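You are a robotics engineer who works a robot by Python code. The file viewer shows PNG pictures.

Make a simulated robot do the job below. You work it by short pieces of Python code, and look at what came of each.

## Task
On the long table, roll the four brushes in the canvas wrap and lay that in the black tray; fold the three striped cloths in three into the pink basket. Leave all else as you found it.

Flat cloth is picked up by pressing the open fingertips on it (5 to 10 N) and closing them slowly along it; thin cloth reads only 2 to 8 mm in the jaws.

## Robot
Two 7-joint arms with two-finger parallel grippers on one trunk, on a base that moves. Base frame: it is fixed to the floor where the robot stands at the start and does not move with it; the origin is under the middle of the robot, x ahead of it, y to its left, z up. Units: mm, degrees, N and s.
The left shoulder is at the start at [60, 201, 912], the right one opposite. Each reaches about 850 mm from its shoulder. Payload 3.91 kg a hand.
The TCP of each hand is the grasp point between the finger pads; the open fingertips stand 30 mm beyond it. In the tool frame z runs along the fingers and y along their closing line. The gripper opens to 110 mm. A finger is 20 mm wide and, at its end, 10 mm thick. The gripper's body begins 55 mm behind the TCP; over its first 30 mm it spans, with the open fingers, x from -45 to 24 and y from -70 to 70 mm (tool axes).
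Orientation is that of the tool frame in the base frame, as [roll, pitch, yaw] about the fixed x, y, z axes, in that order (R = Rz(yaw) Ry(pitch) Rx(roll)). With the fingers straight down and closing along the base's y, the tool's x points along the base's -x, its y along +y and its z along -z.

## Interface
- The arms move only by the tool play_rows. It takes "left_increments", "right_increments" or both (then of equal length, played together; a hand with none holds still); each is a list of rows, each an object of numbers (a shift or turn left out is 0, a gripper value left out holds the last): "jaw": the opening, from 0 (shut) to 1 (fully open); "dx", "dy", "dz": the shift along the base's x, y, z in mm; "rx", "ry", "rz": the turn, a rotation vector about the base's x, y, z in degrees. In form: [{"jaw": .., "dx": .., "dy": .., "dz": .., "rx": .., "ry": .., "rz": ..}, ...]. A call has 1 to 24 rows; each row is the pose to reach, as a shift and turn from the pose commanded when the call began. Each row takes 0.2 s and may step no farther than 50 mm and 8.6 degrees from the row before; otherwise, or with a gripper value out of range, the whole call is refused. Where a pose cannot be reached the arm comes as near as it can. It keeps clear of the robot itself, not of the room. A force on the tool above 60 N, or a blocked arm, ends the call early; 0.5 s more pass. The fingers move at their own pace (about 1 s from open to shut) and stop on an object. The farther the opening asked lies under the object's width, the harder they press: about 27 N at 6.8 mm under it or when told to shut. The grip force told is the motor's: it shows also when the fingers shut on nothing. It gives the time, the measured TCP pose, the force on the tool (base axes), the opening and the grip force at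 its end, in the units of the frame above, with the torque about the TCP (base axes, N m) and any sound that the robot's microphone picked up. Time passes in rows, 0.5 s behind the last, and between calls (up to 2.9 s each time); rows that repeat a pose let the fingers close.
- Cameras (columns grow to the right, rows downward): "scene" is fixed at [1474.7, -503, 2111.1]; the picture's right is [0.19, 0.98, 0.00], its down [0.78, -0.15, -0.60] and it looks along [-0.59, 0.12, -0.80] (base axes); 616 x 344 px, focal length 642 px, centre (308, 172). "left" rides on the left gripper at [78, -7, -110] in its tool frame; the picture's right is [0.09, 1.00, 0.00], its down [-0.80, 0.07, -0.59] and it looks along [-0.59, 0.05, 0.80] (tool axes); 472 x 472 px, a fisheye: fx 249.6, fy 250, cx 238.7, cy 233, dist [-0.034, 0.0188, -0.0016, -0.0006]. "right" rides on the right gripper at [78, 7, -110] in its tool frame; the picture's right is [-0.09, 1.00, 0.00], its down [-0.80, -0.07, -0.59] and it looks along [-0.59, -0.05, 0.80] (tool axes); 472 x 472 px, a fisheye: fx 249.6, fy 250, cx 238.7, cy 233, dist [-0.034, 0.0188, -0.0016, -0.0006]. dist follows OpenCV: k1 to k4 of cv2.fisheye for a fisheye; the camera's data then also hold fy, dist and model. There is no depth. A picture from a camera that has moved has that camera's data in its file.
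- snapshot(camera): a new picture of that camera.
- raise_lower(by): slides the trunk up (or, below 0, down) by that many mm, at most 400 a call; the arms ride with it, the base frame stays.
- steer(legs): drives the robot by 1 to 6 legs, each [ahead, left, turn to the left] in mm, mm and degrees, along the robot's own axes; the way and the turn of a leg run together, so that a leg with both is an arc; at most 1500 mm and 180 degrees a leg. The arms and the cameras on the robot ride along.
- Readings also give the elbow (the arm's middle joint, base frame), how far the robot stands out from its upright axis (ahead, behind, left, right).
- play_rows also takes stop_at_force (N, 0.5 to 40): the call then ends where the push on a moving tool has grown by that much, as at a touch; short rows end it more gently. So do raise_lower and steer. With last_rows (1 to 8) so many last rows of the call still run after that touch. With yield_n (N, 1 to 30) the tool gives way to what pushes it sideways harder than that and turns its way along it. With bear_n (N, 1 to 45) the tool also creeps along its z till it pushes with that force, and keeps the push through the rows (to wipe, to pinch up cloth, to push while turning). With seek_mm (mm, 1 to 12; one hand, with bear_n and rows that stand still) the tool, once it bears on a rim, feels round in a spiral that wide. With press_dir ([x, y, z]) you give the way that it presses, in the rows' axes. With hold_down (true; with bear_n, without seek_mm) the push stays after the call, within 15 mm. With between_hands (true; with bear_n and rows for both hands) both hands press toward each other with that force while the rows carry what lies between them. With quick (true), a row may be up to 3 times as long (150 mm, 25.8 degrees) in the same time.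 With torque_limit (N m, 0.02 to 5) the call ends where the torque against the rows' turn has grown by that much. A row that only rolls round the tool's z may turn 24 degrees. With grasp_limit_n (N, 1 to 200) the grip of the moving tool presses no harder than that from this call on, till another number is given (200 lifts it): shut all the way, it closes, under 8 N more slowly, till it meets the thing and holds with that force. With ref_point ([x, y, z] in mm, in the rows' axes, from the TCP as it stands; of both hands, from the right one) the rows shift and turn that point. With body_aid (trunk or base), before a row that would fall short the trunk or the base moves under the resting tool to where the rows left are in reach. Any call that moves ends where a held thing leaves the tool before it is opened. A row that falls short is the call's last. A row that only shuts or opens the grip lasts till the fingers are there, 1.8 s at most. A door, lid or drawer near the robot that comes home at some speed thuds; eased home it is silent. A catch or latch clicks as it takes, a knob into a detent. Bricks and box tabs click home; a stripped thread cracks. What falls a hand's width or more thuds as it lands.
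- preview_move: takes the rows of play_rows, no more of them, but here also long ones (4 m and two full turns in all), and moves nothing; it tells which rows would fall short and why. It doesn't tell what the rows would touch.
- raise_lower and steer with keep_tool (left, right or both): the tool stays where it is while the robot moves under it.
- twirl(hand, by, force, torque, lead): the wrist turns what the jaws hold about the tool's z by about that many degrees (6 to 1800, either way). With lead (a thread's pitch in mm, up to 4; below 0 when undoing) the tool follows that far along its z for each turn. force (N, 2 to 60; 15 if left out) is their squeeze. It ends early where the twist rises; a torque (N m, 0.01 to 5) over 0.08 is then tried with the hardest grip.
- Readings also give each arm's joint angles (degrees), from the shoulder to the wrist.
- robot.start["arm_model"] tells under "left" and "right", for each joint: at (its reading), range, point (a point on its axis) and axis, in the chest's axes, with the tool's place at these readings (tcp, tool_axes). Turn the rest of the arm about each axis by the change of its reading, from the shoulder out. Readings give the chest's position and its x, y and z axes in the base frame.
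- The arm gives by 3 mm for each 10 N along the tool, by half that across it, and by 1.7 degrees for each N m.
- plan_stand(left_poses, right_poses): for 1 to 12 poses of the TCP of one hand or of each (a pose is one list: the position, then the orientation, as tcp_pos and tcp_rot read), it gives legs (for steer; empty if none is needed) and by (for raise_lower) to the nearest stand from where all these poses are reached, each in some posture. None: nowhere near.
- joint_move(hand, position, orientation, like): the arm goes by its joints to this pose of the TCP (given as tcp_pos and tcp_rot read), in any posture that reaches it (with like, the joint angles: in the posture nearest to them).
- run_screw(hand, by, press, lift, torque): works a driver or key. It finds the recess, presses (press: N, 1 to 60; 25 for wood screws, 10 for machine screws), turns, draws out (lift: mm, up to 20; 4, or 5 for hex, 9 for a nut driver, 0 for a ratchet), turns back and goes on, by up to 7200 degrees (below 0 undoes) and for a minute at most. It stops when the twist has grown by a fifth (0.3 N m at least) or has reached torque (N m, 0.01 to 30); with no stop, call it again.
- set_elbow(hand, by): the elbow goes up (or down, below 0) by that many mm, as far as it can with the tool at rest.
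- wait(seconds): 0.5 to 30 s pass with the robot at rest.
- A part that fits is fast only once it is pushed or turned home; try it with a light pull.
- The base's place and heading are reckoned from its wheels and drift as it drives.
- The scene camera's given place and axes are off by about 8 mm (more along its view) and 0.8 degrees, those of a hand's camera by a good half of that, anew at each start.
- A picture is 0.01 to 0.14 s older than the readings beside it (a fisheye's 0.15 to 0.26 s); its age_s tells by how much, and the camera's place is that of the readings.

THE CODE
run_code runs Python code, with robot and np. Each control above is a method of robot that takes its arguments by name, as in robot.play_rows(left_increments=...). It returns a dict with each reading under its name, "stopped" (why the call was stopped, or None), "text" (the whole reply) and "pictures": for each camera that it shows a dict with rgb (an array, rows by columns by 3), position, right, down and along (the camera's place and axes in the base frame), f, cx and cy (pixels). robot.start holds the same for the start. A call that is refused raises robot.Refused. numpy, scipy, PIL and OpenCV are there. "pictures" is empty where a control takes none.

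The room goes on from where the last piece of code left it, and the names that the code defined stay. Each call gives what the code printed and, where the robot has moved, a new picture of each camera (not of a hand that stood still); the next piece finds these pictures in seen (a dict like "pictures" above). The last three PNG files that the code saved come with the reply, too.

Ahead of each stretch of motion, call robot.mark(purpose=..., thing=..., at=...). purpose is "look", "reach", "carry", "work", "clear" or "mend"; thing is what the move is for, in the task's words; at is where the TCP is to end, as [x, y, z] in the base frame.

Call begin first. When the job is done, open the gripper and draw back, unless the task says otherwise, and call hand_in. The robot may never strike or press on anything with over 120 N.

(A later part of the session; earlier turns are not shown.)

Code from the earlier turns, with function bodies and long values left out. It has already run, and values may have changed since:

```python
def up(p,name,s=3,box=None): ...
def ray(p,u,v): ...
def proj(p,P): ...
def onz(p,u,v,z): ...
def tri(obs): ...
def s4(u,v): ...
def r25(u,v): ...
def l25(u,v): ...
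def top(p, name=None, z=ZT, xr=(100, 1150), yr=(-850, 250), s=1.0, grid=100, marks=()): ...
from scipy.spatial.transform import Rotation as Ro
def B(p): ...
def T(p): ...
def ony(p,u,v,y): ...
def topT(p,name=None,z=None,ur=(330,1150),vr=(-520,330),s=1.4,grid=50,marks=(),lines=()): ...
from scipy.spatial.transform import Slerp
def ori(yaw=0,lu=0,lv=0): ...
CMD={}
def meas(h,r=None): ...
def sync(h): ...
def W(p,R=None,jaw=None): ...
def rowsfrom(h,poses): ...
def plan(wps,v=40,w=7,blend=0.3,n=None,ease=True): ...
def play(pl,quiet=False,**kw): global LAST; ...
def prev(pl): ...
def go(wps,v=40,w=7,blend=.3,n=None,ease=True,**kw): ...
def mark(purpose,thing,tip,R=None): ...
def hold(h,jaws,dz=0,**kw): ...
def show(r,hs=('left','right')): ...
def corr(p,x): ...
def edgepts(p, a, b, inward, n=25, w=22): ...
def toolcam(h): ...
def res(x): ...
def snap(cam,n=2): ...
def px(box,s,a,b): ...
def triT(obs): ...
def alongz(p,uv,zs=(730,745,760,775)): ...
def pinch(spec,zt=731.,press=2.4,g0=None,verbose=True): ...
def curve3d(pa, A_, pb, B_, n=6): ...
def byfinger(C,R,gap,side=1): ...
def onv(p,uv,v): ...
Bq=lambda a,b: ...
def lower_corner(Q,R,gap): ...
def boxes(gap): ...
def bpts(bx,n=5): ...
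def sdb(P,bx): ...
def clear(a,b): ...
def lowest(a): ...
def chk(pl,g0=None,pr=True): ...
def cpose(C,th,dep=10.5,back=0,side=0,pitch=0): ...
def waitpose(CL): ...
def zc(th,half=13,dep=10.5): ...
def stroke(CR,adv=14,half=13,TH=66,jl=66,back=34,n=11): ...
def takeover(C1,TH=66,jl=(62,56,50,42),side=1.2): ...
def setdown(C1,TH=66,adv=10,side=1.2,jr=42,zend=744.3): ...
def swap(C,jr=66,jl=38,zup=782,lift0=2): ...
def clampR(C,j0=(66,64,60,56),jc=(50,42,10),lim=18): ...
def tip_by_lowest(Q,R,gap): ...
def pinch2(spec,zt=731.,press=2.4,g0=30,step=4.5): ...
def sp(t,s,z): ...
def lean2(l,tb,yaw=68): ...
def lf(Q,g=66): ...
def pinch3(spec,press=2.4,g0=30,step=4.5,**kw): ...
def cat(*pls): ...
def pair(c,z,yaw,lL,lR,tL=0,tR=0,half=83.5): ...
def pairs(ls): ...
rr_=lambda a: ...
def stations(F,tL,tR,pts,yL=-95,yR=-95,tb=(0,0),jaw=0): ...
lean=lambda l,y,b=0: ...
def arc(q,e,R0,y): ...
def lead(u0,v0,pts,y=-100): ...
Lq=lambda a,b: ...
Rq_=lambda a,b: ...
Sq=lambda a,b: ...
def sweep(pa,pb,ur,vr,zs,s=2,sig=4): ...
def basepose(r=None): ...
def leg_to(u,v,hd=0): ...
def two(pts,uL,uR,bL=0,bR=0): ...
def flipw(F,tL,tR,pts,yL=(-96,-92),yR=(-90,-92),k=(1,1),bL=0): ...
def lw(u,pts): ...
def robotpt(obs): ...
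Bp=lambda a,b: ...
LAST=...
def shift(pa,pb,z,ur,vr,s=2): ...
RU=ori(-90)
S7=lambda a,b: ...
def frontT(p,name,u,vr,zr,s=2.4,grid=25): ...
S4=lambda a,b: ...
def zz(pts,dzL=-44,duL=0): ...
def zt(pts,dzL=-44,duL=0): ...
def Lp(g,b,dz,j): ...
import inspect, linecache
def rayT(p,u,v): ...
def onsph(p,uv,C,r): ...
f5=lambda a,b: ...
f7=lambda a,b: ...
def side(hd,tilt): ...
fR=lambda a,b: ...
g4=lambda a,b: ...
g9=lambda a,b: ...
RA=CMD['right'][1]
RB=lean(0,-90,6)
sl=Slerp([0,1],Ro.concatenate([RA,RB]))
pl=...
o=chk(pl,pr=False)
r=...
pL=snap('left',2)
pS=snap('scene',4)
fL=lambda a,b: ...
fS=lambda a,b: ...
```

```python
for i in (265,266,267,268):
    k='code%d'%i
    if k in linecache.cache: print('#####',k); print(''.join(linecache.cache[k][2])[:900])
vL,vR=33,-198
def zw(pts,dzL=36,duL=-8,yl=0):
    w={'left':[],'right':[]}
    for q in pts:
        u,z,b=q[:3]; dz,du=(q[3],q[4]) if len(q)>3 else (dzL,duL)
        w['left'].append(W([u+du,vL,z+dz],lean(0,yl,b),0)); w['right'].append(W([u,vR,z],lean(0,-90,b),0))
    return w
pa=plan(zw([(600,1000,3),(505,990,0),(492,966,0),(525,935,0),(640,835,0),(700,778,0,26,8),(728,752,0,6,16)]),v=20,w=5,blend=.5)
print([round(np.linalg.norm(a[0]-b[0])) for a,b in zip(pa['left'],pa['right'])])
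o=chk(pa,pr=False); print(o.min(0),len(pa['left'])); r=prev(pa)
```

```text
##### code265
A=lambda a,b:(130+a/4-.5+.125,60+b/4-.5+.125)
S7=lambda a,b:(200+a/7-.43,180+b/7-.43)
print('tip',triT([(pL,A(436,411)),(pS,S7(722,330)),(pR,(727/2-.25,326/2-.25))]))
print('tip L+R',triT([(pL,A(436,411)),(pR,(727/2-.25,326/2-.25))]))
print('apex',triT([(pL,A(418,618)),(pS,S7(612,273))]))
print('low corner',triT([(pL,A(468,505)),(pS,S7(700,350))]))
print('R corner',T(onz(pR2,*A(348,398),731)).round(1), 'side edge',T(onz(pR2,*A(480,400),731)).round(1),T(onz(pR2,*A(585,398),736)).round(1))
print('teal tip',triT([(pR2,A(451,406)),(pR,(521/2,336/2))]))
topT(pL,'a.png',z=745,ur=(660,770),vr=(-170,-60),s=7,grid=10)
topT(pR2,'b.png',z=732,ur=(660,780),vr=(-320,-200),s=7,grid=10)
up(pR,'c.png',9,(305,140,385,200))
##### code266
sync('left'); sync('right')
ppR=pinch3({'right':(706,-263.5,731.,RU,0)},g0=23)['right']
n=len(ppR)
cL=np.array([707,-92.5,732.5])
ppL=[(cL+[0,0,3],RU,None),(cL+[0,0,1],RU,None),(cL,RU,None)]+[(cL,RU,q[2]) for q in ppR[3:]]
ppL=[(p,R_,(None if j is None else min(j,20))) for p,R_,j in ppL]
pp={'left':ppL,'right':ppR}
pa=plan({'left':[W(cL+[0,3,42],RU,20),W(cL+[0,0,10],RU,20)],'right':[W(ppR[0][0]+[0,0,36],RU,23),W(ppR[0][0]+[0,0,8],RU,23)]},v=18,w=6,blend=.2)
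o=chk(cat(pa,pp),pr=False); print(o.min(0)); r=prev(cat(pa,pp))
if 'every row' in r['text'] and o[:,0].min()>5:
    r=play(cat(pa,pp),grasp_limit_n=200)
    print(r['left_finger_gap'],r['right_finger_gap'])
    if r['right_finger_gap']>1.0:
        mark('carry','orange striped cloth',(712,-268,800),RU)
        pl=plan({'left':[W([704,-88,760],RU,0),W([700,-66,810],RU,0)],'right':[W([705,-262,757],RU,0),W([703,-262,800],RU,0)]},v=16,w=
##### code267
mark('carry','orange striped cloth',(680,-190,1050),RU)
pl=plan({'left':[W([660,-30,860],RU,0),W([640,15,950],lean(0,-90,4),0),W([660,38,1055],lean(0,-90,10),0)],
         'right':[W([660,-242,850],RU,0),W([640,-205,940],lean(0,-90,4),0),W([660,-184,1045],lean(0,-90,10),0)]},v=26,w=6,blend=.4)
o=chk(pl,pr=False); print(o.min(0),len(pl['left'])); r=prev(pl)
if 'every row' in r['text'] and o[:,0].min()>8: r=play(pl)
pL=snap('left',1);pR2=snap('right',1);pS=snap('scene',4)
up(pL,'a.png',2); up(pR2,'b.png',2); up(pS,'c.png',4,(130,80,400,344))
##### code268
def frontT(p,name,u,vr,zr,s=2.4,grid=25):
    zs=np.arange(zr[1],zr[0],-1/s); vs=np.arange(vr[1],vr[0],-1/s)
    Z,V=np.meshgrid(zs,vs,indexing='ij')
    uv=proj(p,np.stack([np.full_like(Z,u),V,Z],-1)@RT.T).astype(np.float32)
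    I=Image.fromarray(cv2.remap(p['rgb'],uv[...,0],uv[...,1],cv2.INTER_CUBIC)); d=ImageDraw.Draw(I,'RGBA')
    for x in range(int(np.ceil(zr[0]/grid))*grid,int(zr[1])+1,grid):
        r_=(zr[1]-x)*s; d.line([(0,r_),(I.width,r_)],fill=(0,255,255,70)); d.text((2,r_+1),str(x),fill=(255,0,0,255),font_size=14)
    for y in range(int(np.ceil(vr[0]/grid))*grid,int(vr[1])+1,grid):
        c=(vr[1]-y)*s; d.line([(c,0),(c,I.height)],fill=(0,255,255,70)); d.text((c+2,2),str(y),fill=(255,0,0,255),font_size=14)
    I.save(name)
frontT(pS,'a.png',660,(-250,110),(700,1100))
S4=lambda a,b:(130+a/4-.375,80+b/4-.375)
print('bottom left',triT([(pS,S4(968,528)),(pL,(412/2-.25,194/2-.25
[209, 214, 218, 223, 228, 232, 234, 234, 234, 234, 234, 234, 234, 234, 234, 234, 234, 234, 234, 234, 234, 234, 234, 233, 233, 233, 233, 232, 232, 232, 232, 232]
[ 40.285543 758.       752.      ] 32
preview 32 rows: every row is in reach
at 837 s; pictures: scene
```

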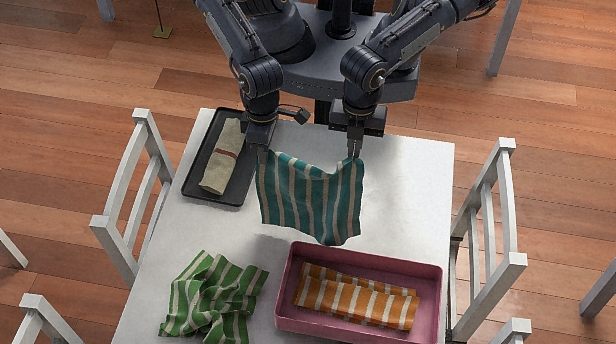

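```python
vL,vR=28,-194
mark('mend','teal striped cloth',(728,vR,752),RU)
p1=plan(zw([(600,998,3),(510,990,0),(494,972,0)]),v=22,w=5,blend=.5)
r=play(p1,quiet=True)
p2=plan(zw([(497,958,0),(527,932,0),(640,833,0),(700,778,0,26,8),(728,754,0,8,16)]),v=19,w=5,blend=.5)
print(len(p1['left']),len(p2['left']))
r=play(p2)
pL=snap('left',1);pR2=snap('right',1);pS=snap('scene',4)
topT(pS,'a.png',z=732,ur=(440,800),vr=(-280,120),s=2.4,grid=25); up(pL,'b.png',2); up(pR2,'c.png',2)
```

```text
12 21
L tip [743.7  27.1 761.7] lean [0.  0.2] F [-0.3  0.1  0.2] gap 1.9 g 26.6 j [7, 70, 23, 73, -55, 54, 41]
R tip [ 727.  -194.1  753.6] lean [ 0.1 -0.2] F [-0.   0.3 -0.3] gap 2.9 g 26.9 j [7, 68, 22, 78, -55, 51, 134]
  | stops so far: 1
at 845 s; pictures: scene, right, left, a.png, b.png, c.png
```

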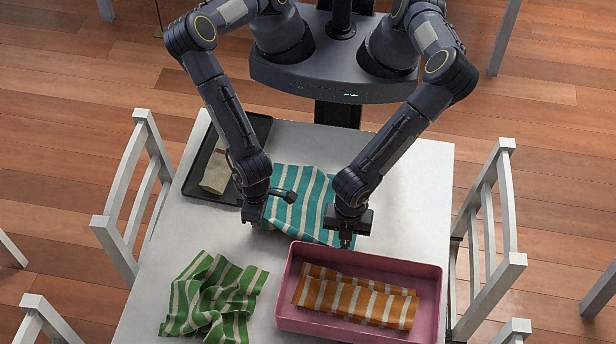

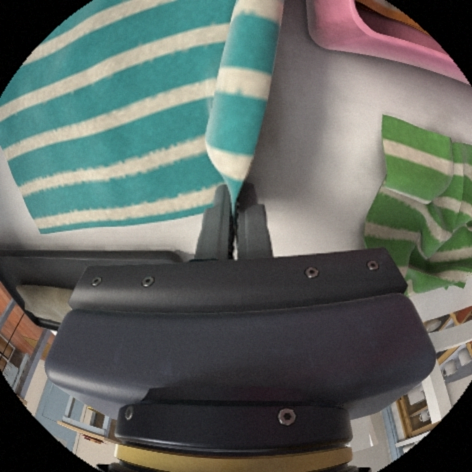

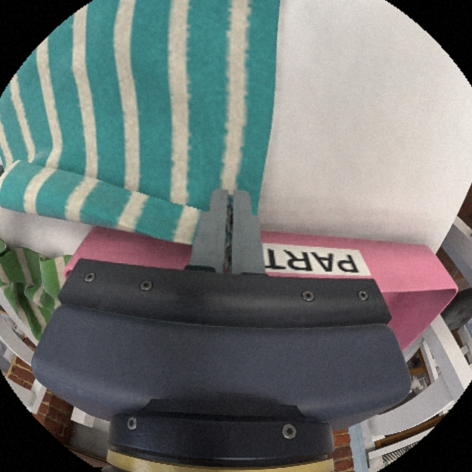

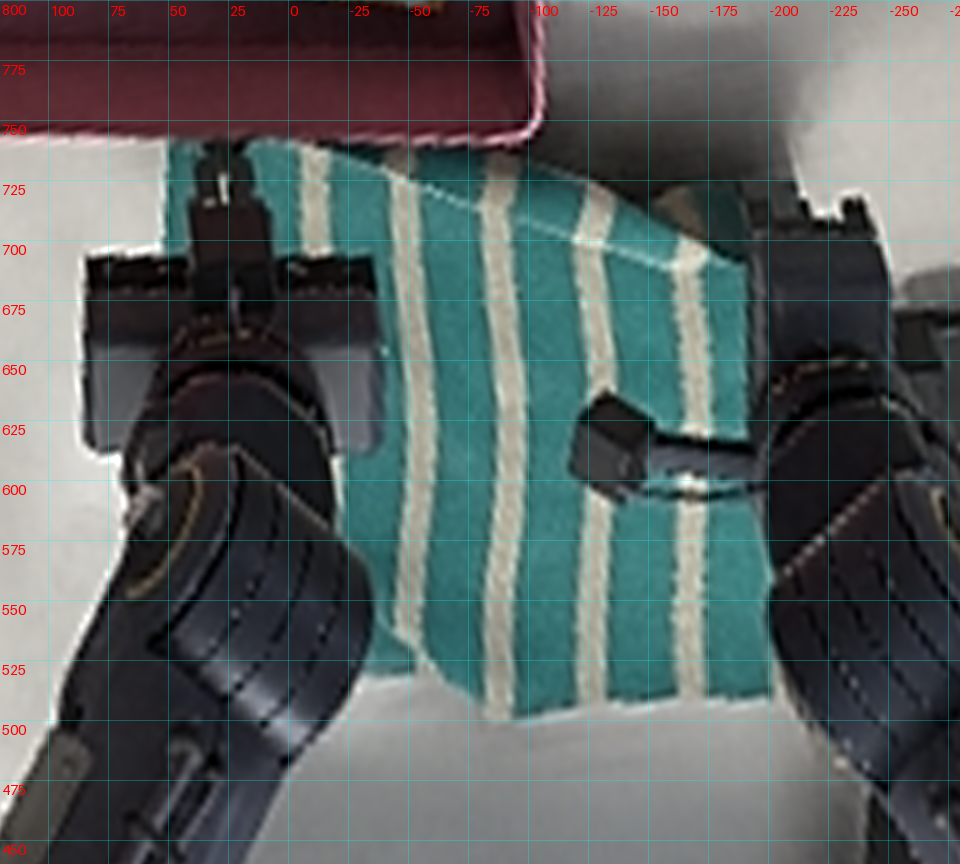

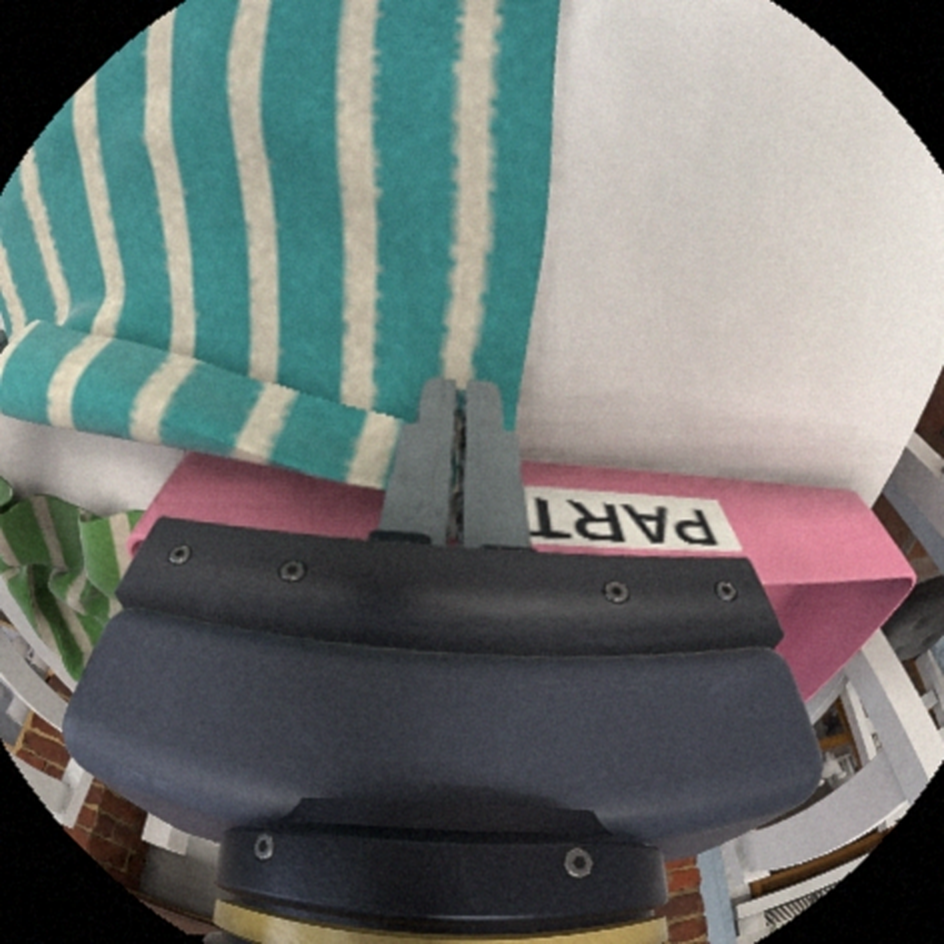

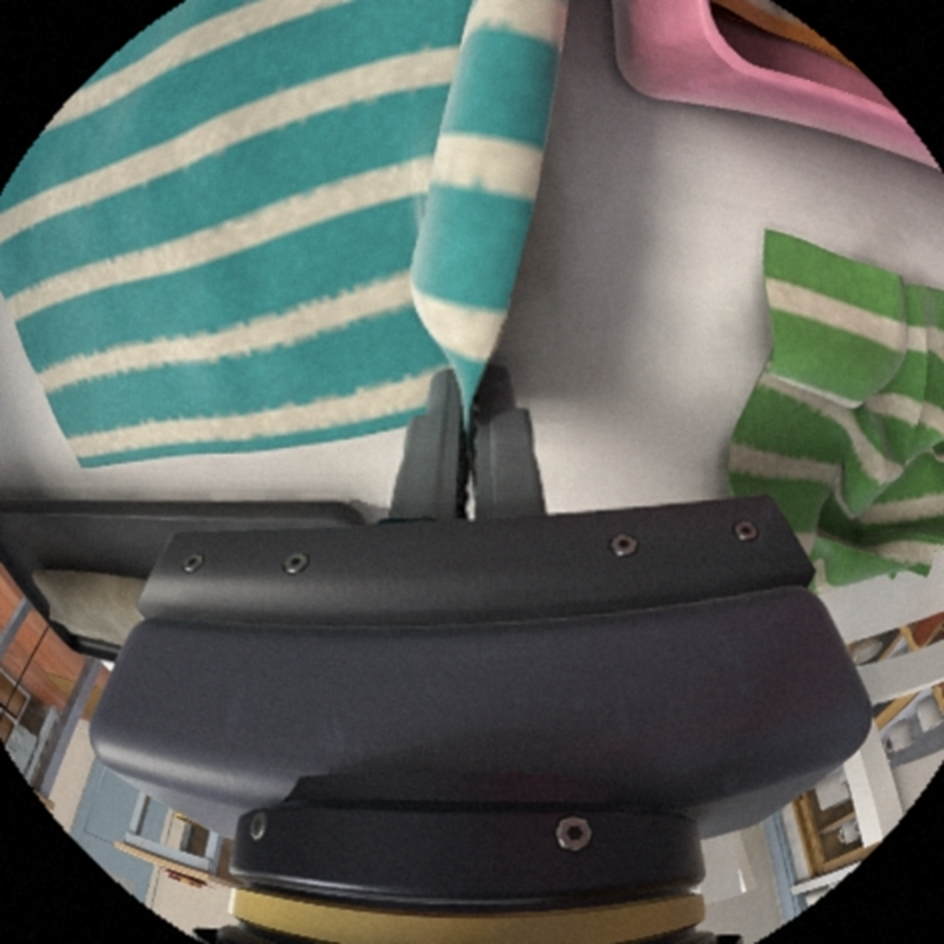

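```python
cR=T(onz(pR2,80/2-.25,465/2-.25,731)); print(cR.round(1))
pL0=CMD['left'][0]; pR0=CMD['right'][0]
mark('mend','teal striped cloth',(cR[0]+26,cR[1]+12,731),RU)
po={'left':[(pL0+[0,0,0],CMD['left'][1],22),(pL0+[0,0,1],CMD['left'][1],22)],'right':[(pR0+[4,0,0],RU,30),(pR0+[8,0,1],RU,36)]}
pl=plan({'left':[W(pL0+[-4,0,36],lean(0,-8,0),26),W([680,34,812],lean(0,-35,0),34),W([570,42,790],lean(0,-85,0),34),W([548,44,762],RU,34)],
         'right':[W(pR0+[8,0,52],RU,36),W([670,-198,812],RU,34),W([cR[0]+48,cR[1]+12,790],RU,34),W([cR[0]+26,cR[1]+12,762],RU,34)]},v=26,w=8,blend=.4)
pl={h:[(p,R_,(max(j,22 if h=='left' else 34) if j is not None else None)) for p,R_,j in pl[h]] for h in pl}
full=cat(po,pl); o=chk(full,pr=False); print(o.min(0),len(full['left'])); r=prev(full)
if 'every row' in r['text'] and o[:,0].min()>8:
    r=play(full)
    pL=snap('left',2);pR2=snap('right',2)
    topT(pL,'a.png',z=731,ur=(480,620),vr=(-60,90),s=5.5,grid=10); topT(pR2,'b.png',z=731,ur=(480,620),vr=(-240,-90),s=5.5,grid=10)
```

```text
[ 509.4 -221.9  731. ]
[ 59.50697142 762.         754.        ] 17
preview 17 rows: every row is in reach
L tip [547.8  42.7 761.4] lean [0.  0.2] F [-0.2  0.2  0.1] gap 34.9 g 0.1 j [16, 58, 28, 119, -84, 44, -10]
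R tip [ 534.6 -210.6  762.1] lean [ 0.2 -0.2] F [ 0.1 -0.1 -0.3] gap 33.9 g 0.1 j [3, 53, 11, 122, -76, 30, 170]
  | stops so far: 1
at 850 s; pictures: scene, right, left, a.png, b.png
```

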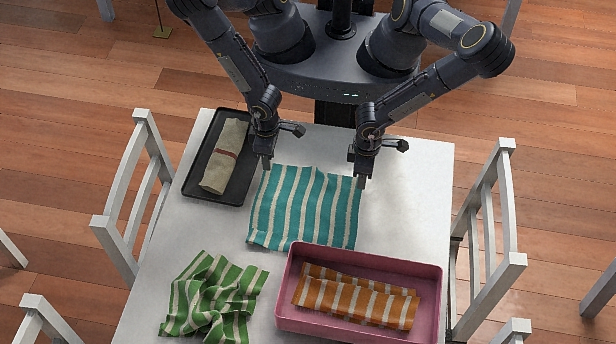

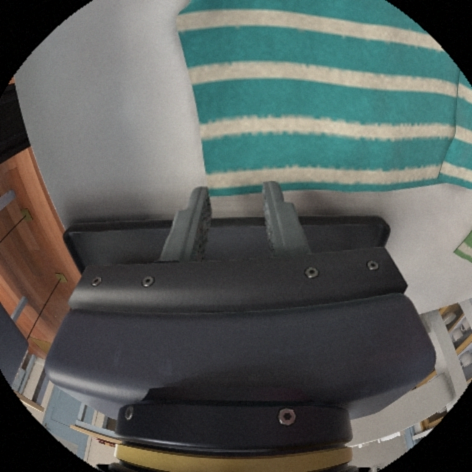

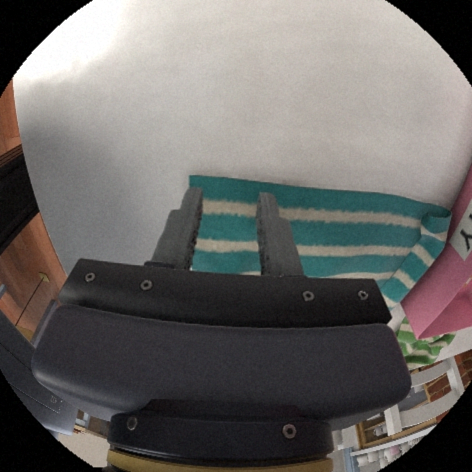

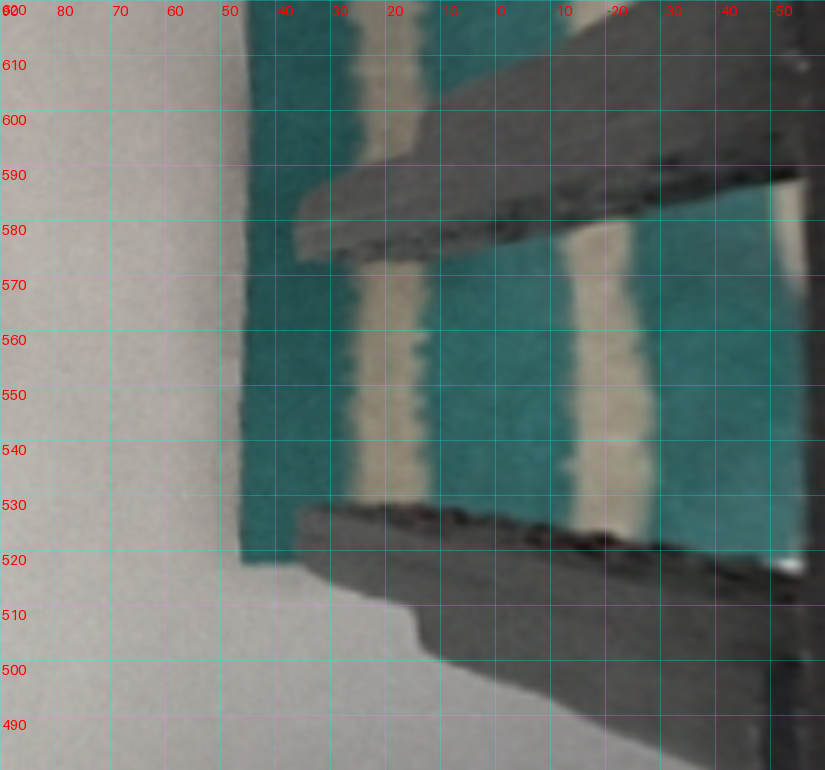

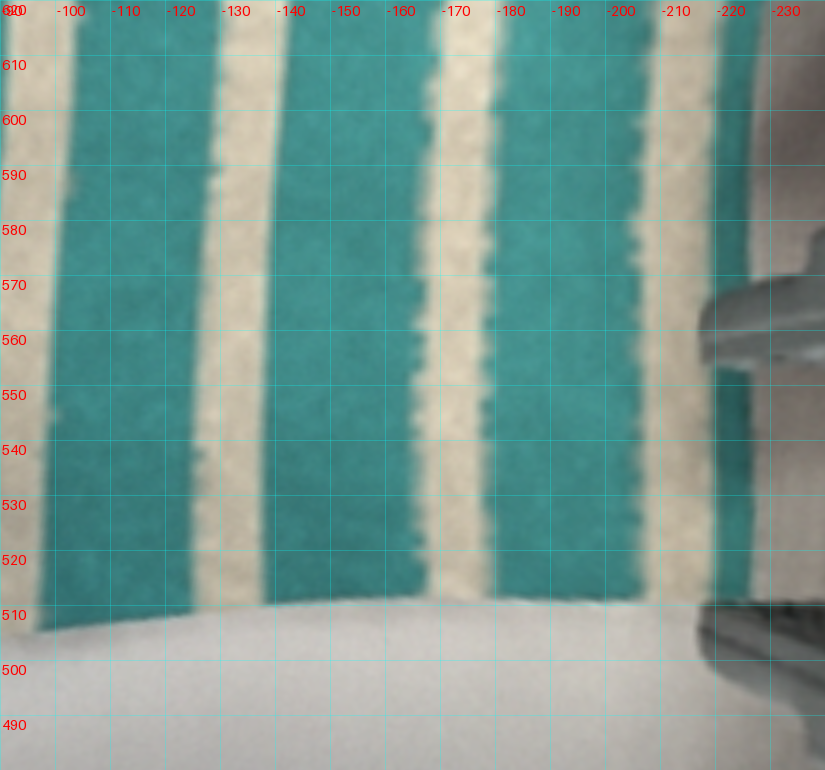

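```python
mark('reach','teal striped cloth',(538.5,-214,731),RU)
pp=pinch3({'left':(545.5,44,731.,RU,0),'right':(538.5,-214,731.,RU,0)},g0=34)
pa=plan({h:[W(pp[h][0][0]+[0,0,6],RU)] for h in pp},n=2)
r=play(cat(pa,pp),grasp_limit_n=200)
if min(r['left_finger_gap'],r['right_finger_gap'])>1.0:
    mark('carry','teal striped cloth',(560,-208,800),RU)
    pl=plan({'left':[W([546,42,760],RU,0),W([562,38,800],RU,0)],'right':[W([541,-212,760],RU,0),W([560,-208,800],RU,0)]},v=16,w=6,blend=.25)
    r=play(pl)
pL=snap('left',1);pR2=snap('right',1)
up(pL,'a.png',4,(130,80,350,280)); up(pR2,'b.png',4,(130,80,350,280))
```

```text
L tip [546.6  42.7 731.4] lean [-0.1  0.4] F [ 1.2  0.2 10.2] gap 3.5 g 2.6 j [16, 63, 25, 117, -90, 42, -6]
R tip [ 538.2 -213.9  731.5] lean [-0.2 -0. ] F [-0.1  0.6 11.2] gap 0.0 g 21.0 j [-7, 58, -2, 120, -76, 19, 172]
  | stops so far: 1
at 859 s; pictures: scene, right, left, a.png, b.png
```

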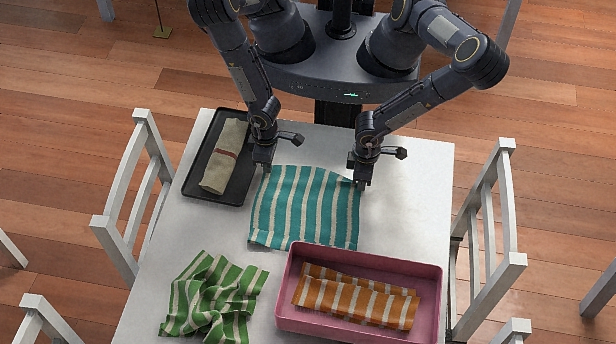

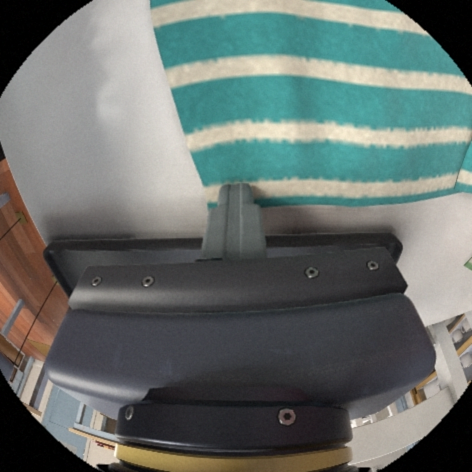

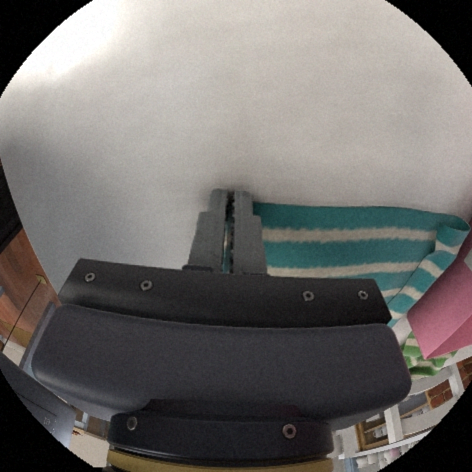

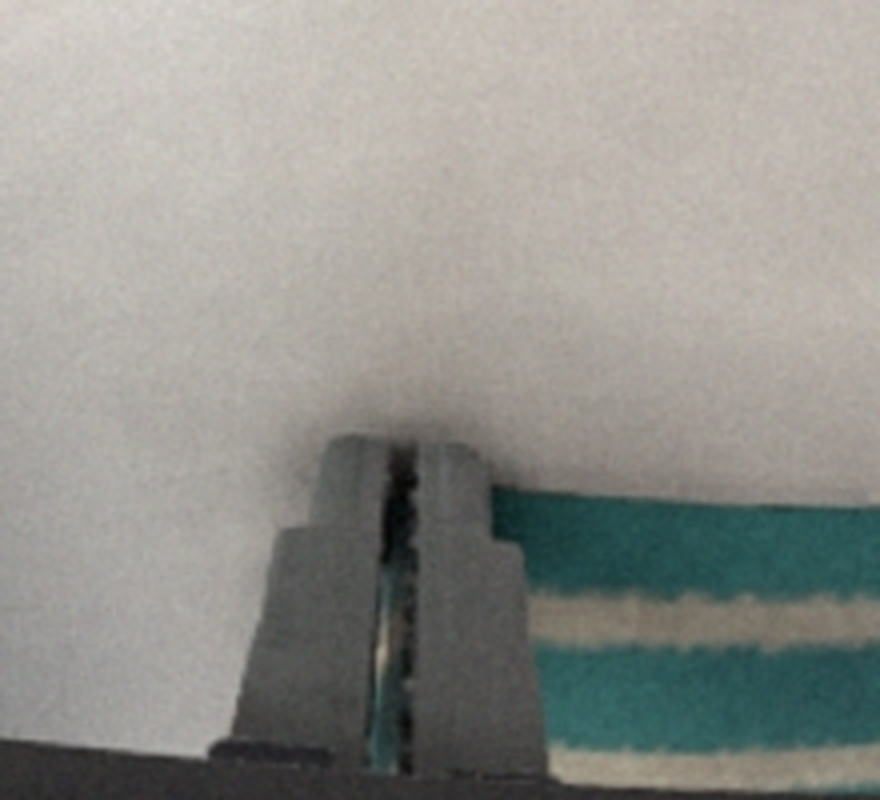

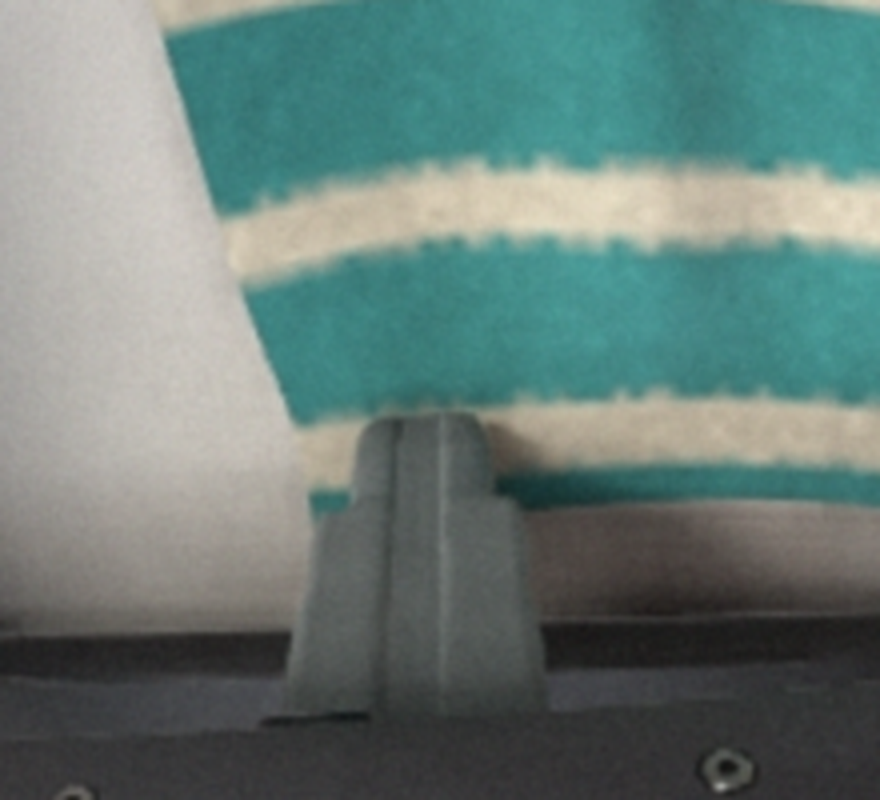

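```python
s=robot.snapshot(camera='left'); print({k:v for k,v in s.items() if k not in('pictures','text')}); print(s['text'])
print(LAST['left_wrist_torque'],LAST['left_force'],LAST['right_wrist_torque'],LAST['right_force'])
pL=snap('left',3);pR2=snap('right',3);pS=snap('scene',4)
topT(pL,'a.png',z=731,ur=(500,620),vr=(-20,90),s=7,grid=10); topT(pR2,'b.png',z=731,ur=(490,620),vr=(-240,-110),s=6,grid=10); up(pS,'c.png',7,(235,150,385,260))
```

```text
{'stopped': None, 'taken': ''}
taken
[-0.11, -0.05, -0.01] [1.2, -0.2, 10.2] [0.1, 0.06, 0.01] [0.1, 0.6, 11.2]
at 859 s; pictures: a.png, b.png, c.png
```

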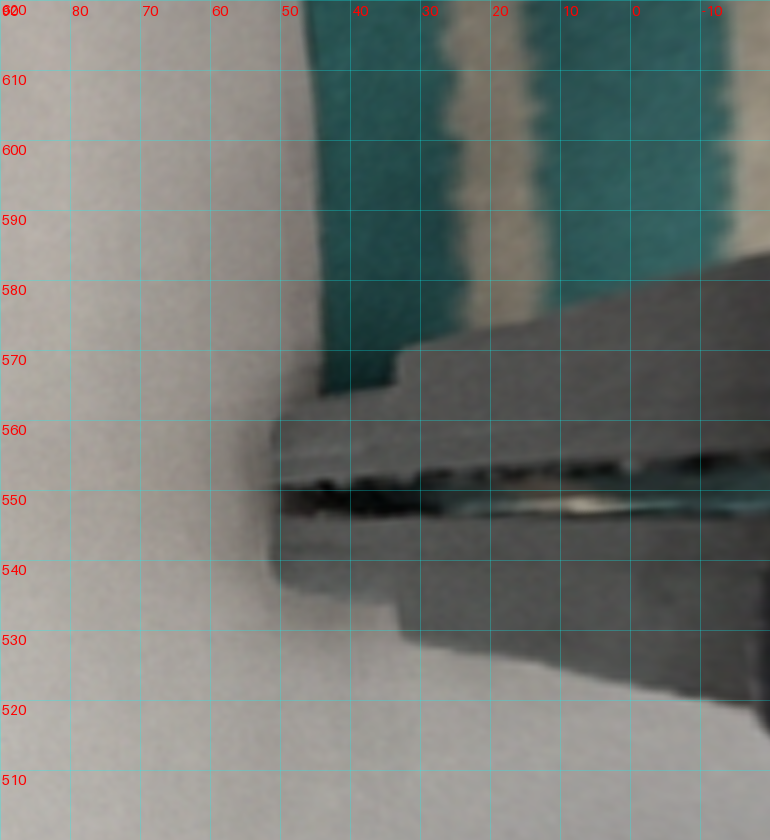

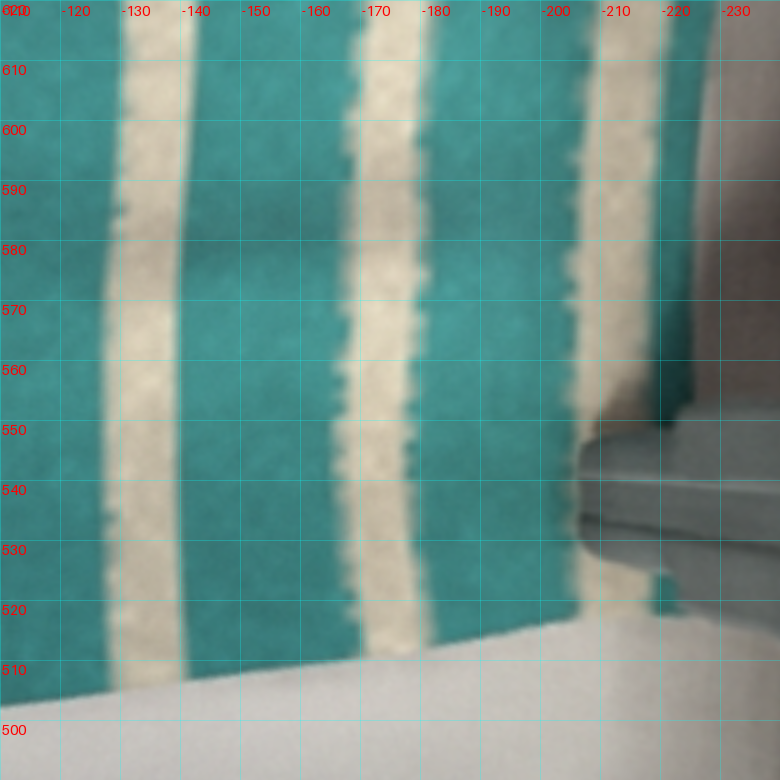

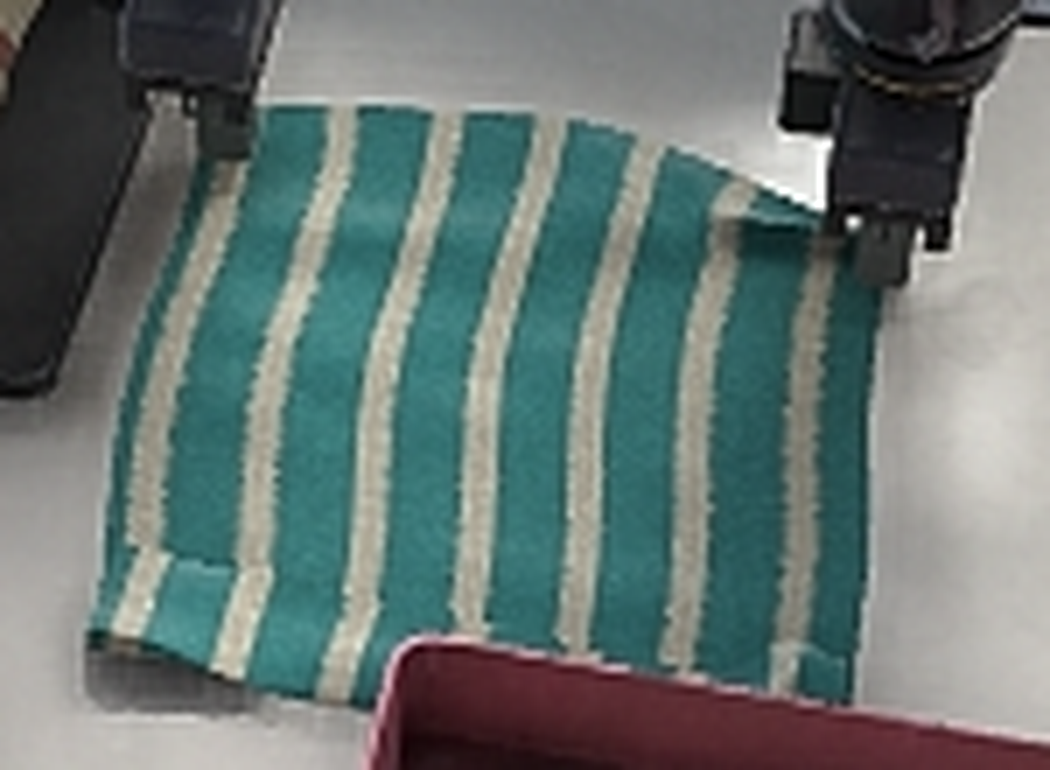

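```python
def Rp(N,g,b,dz,j,yaw=0,l=0):
    "N: near finger's inner face (u,v)"
    d=np.array([np.cos(np.radians(yaw)),np.sin(np.radians(yaw)),0]); R_=Ro.from_euler('z',yaw,degrees=True)*lean(l,-90,b)
    c=np.array([N[0],N[1],0.])+g/2*d; c[2]=731+dz+(g/2+8)*np.sin(np.radians(b)); return (c,R_,j)
N=(528,-220.5); p0=CMD['right'][0]
rows=[(np.r_[p0[:2],735],RU,None),(np.r_[p0[:2]+[2,-2],741],lean(0,-90,3),35),Rp(N,35,7,8,35),Rp(N,35,7,3,35),Rp(N,35,7,-.5,None),Rp(N,35,3,-1.2,None),Rp(N,35,0,-1.7,None)]
c=rows[-1][0]
rows+=[(c+[0,0,-.02*i],RU,j) for i,j in enumerate([31.8,28.6,25.4,22.2,19,15.8,12.6,0,0])]
r=prev({'right':rows})
if 'every row' in r['text']:
    mark('mend','teal striped cloth',c,RU)
    r=play({'right':rows})
    if min(r['left_finger_gap'],r['right_finger_gap'])>1.0:
        mark('carry','teal striped cloth',(560,-212,800),RU)
        pl=plan({'left':[W([546,42,760],RU,0),W([562,38,800],RU,0)],'right':[W([546,-218,760],RU,0),W([562,-212,800],RU,0)]},v=16,w=6,blend=.25)
        r=play(pl)
    pL=snap('left',1);pR2=snap('right',1)
    up(pL,'a.png',4,(130,80,350,280)); up(pR2,'b.png',4,(130,80,350,280))
```

```text
preview 16 rows: every row is in reach
L tip [546.3  43.  731.5] lean [-0.1 -0.1] F [ 0.6  1.  10.9] gap 2.2 g 27.1 j [16, 63, 25, 117, -90, 42, -6]
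R tip [ 544.8 -220.2  731.5] lean [ 0.  -0.1] F [-0.1  0.3  7.6] gap 3.5 g 2.9 j [-12, 58, -9, 118, -63, 14, 159]
  | stops so far: 1
L tip [546.5  41.1 756.3] lean [ 0.1 -0.2] F [-0.3  0.4  0.1] gap 2.2 g 27.0 j [16, 59, 27, 119, -85, 44, -8]
R tip [ 546.3 -218.3  756.8] lean [-0.  -0.1] F [ 0.7 -0.2 -0.8] gap 0.0 g 21.2 j [-11, 53, -7, 120, -56, 17, 153]
  | stops so far: 1 stopped in row 3 (right hand): the held thing left the tool; the commanded pose is now the measured one
at 868 s; pictures: scene, right, left, a.png, b.png
```

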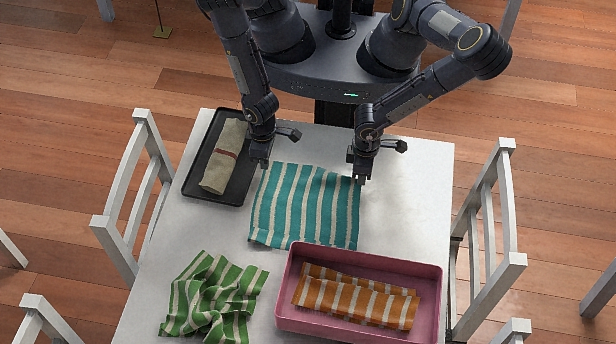

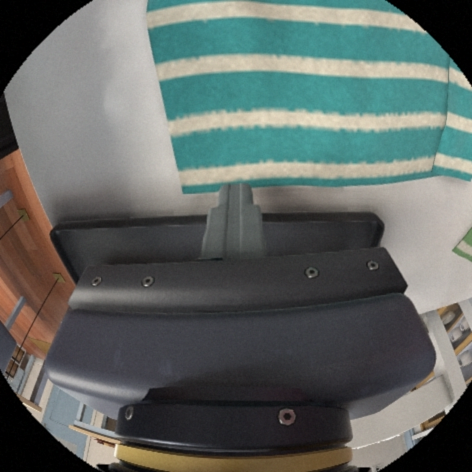

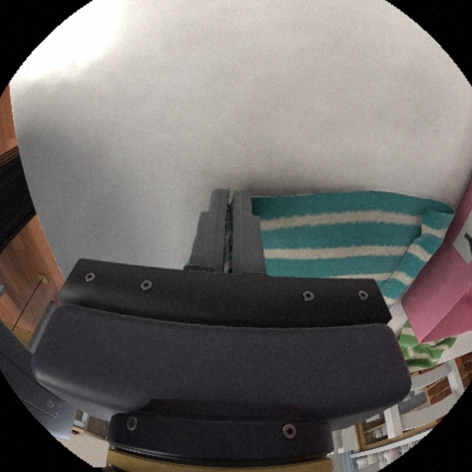

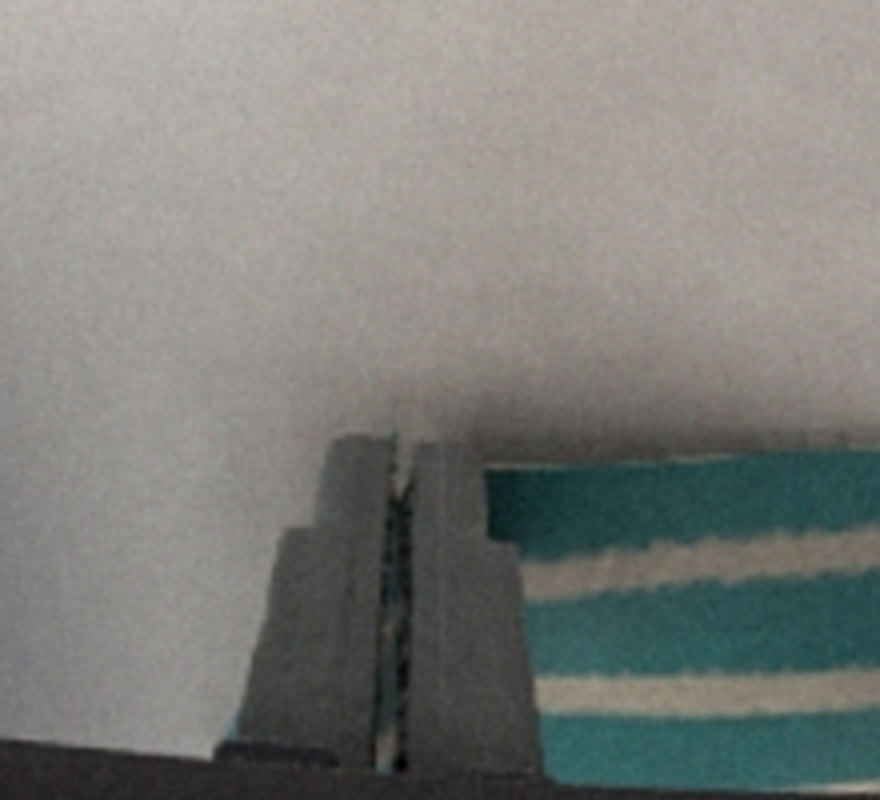

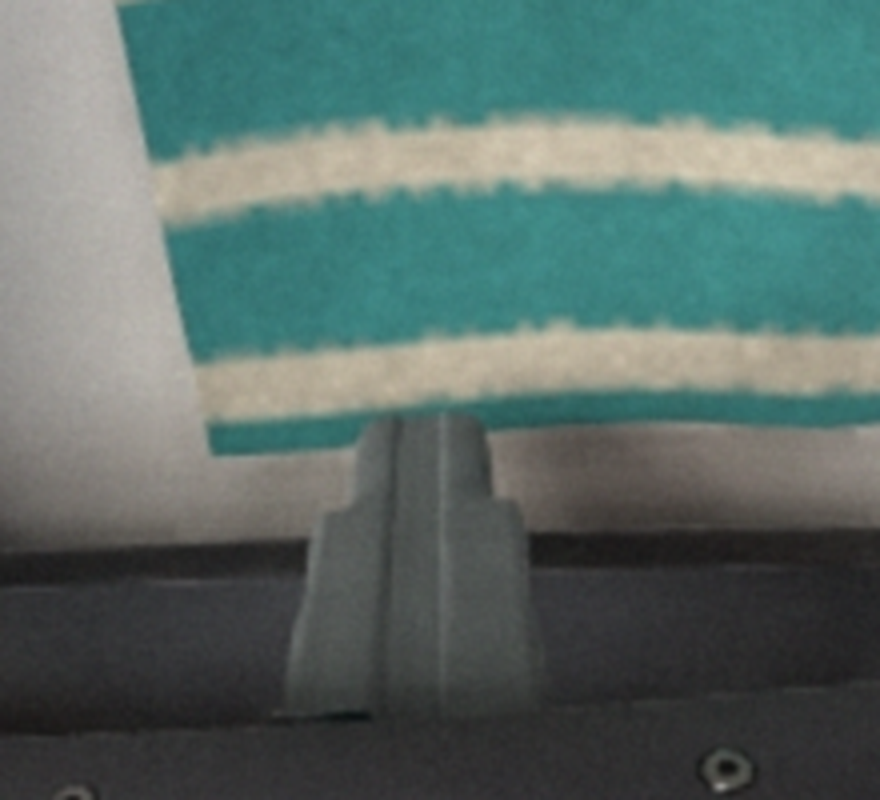

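```python
sync('left');sync('right')
pR2=snap('right',4);pS=snap('scene',4)
topT(pR2,'b.png',z=731,ur=(480,640),vr=(-250,-110),s=6,grid=10); up(pR2,'a.png',5,(150,130,370,230)); up(pS,'c.png',7,(235,150,385,260))
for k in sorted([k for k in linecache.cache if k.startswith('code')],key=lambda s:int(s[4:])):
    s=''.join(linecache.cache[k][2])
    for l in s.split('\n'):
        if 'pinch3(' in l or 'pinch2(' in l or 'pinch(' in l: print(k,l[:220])
```

```text
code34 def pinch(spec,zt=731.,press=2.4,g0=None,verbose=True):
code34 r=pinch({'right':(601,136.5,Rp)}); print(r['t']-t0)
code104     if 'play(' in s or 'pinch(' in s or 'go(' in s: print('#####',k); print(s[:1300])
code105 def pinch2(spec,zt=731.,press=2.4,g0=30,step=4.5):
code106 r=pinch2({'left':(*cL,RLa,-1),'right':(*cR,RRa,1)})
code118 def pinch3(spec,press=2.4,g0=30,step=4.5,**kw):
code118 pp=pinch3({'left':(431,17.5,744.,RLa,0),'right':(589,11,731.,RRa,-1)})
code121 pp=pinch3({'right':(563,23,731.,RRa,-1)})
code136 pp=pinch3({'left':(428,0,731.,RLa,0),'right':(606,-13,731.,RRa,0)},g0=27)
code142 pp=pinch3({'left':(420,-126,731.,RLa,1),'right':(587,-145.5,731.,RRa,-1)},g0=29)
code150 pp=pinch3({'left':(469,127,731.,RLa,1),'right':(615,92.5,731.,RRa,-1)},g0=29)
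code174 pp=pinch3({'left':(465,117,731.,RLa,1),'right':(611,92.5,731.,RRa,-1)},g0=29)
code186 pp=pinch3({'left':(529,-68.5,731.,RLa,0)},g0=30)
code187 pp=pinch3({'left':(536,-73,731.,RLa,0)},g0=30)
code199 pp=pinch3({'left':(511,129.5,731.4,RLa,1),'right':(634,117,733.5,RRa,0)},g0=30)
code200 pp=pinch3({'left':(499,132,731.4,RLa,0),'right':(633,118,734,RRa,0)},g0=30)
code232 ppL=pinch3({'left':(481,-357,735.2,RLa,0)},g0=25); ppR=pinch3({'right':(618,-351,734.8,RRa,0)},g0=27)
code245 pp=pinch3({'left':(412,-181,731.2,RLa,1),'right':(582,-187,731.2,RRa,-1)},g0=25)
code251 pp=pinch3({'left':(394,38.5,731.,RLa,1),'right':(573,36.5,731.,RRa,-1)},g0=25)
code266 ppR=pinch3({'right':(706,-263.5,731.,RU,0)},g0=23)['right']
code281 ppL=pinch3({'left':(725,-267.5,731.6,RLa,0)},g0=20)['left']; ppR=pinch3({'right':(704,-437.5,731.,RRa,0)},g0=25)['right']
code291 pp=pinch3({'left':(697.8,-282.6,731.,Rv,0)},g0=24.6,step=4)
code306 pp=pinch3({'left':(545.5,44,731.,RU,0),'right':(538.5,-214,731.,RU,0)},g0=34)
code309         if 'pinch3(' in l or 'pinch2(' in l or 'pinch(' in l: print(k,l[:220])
at 868 s; pictures: b.png, a.png, c.png
```

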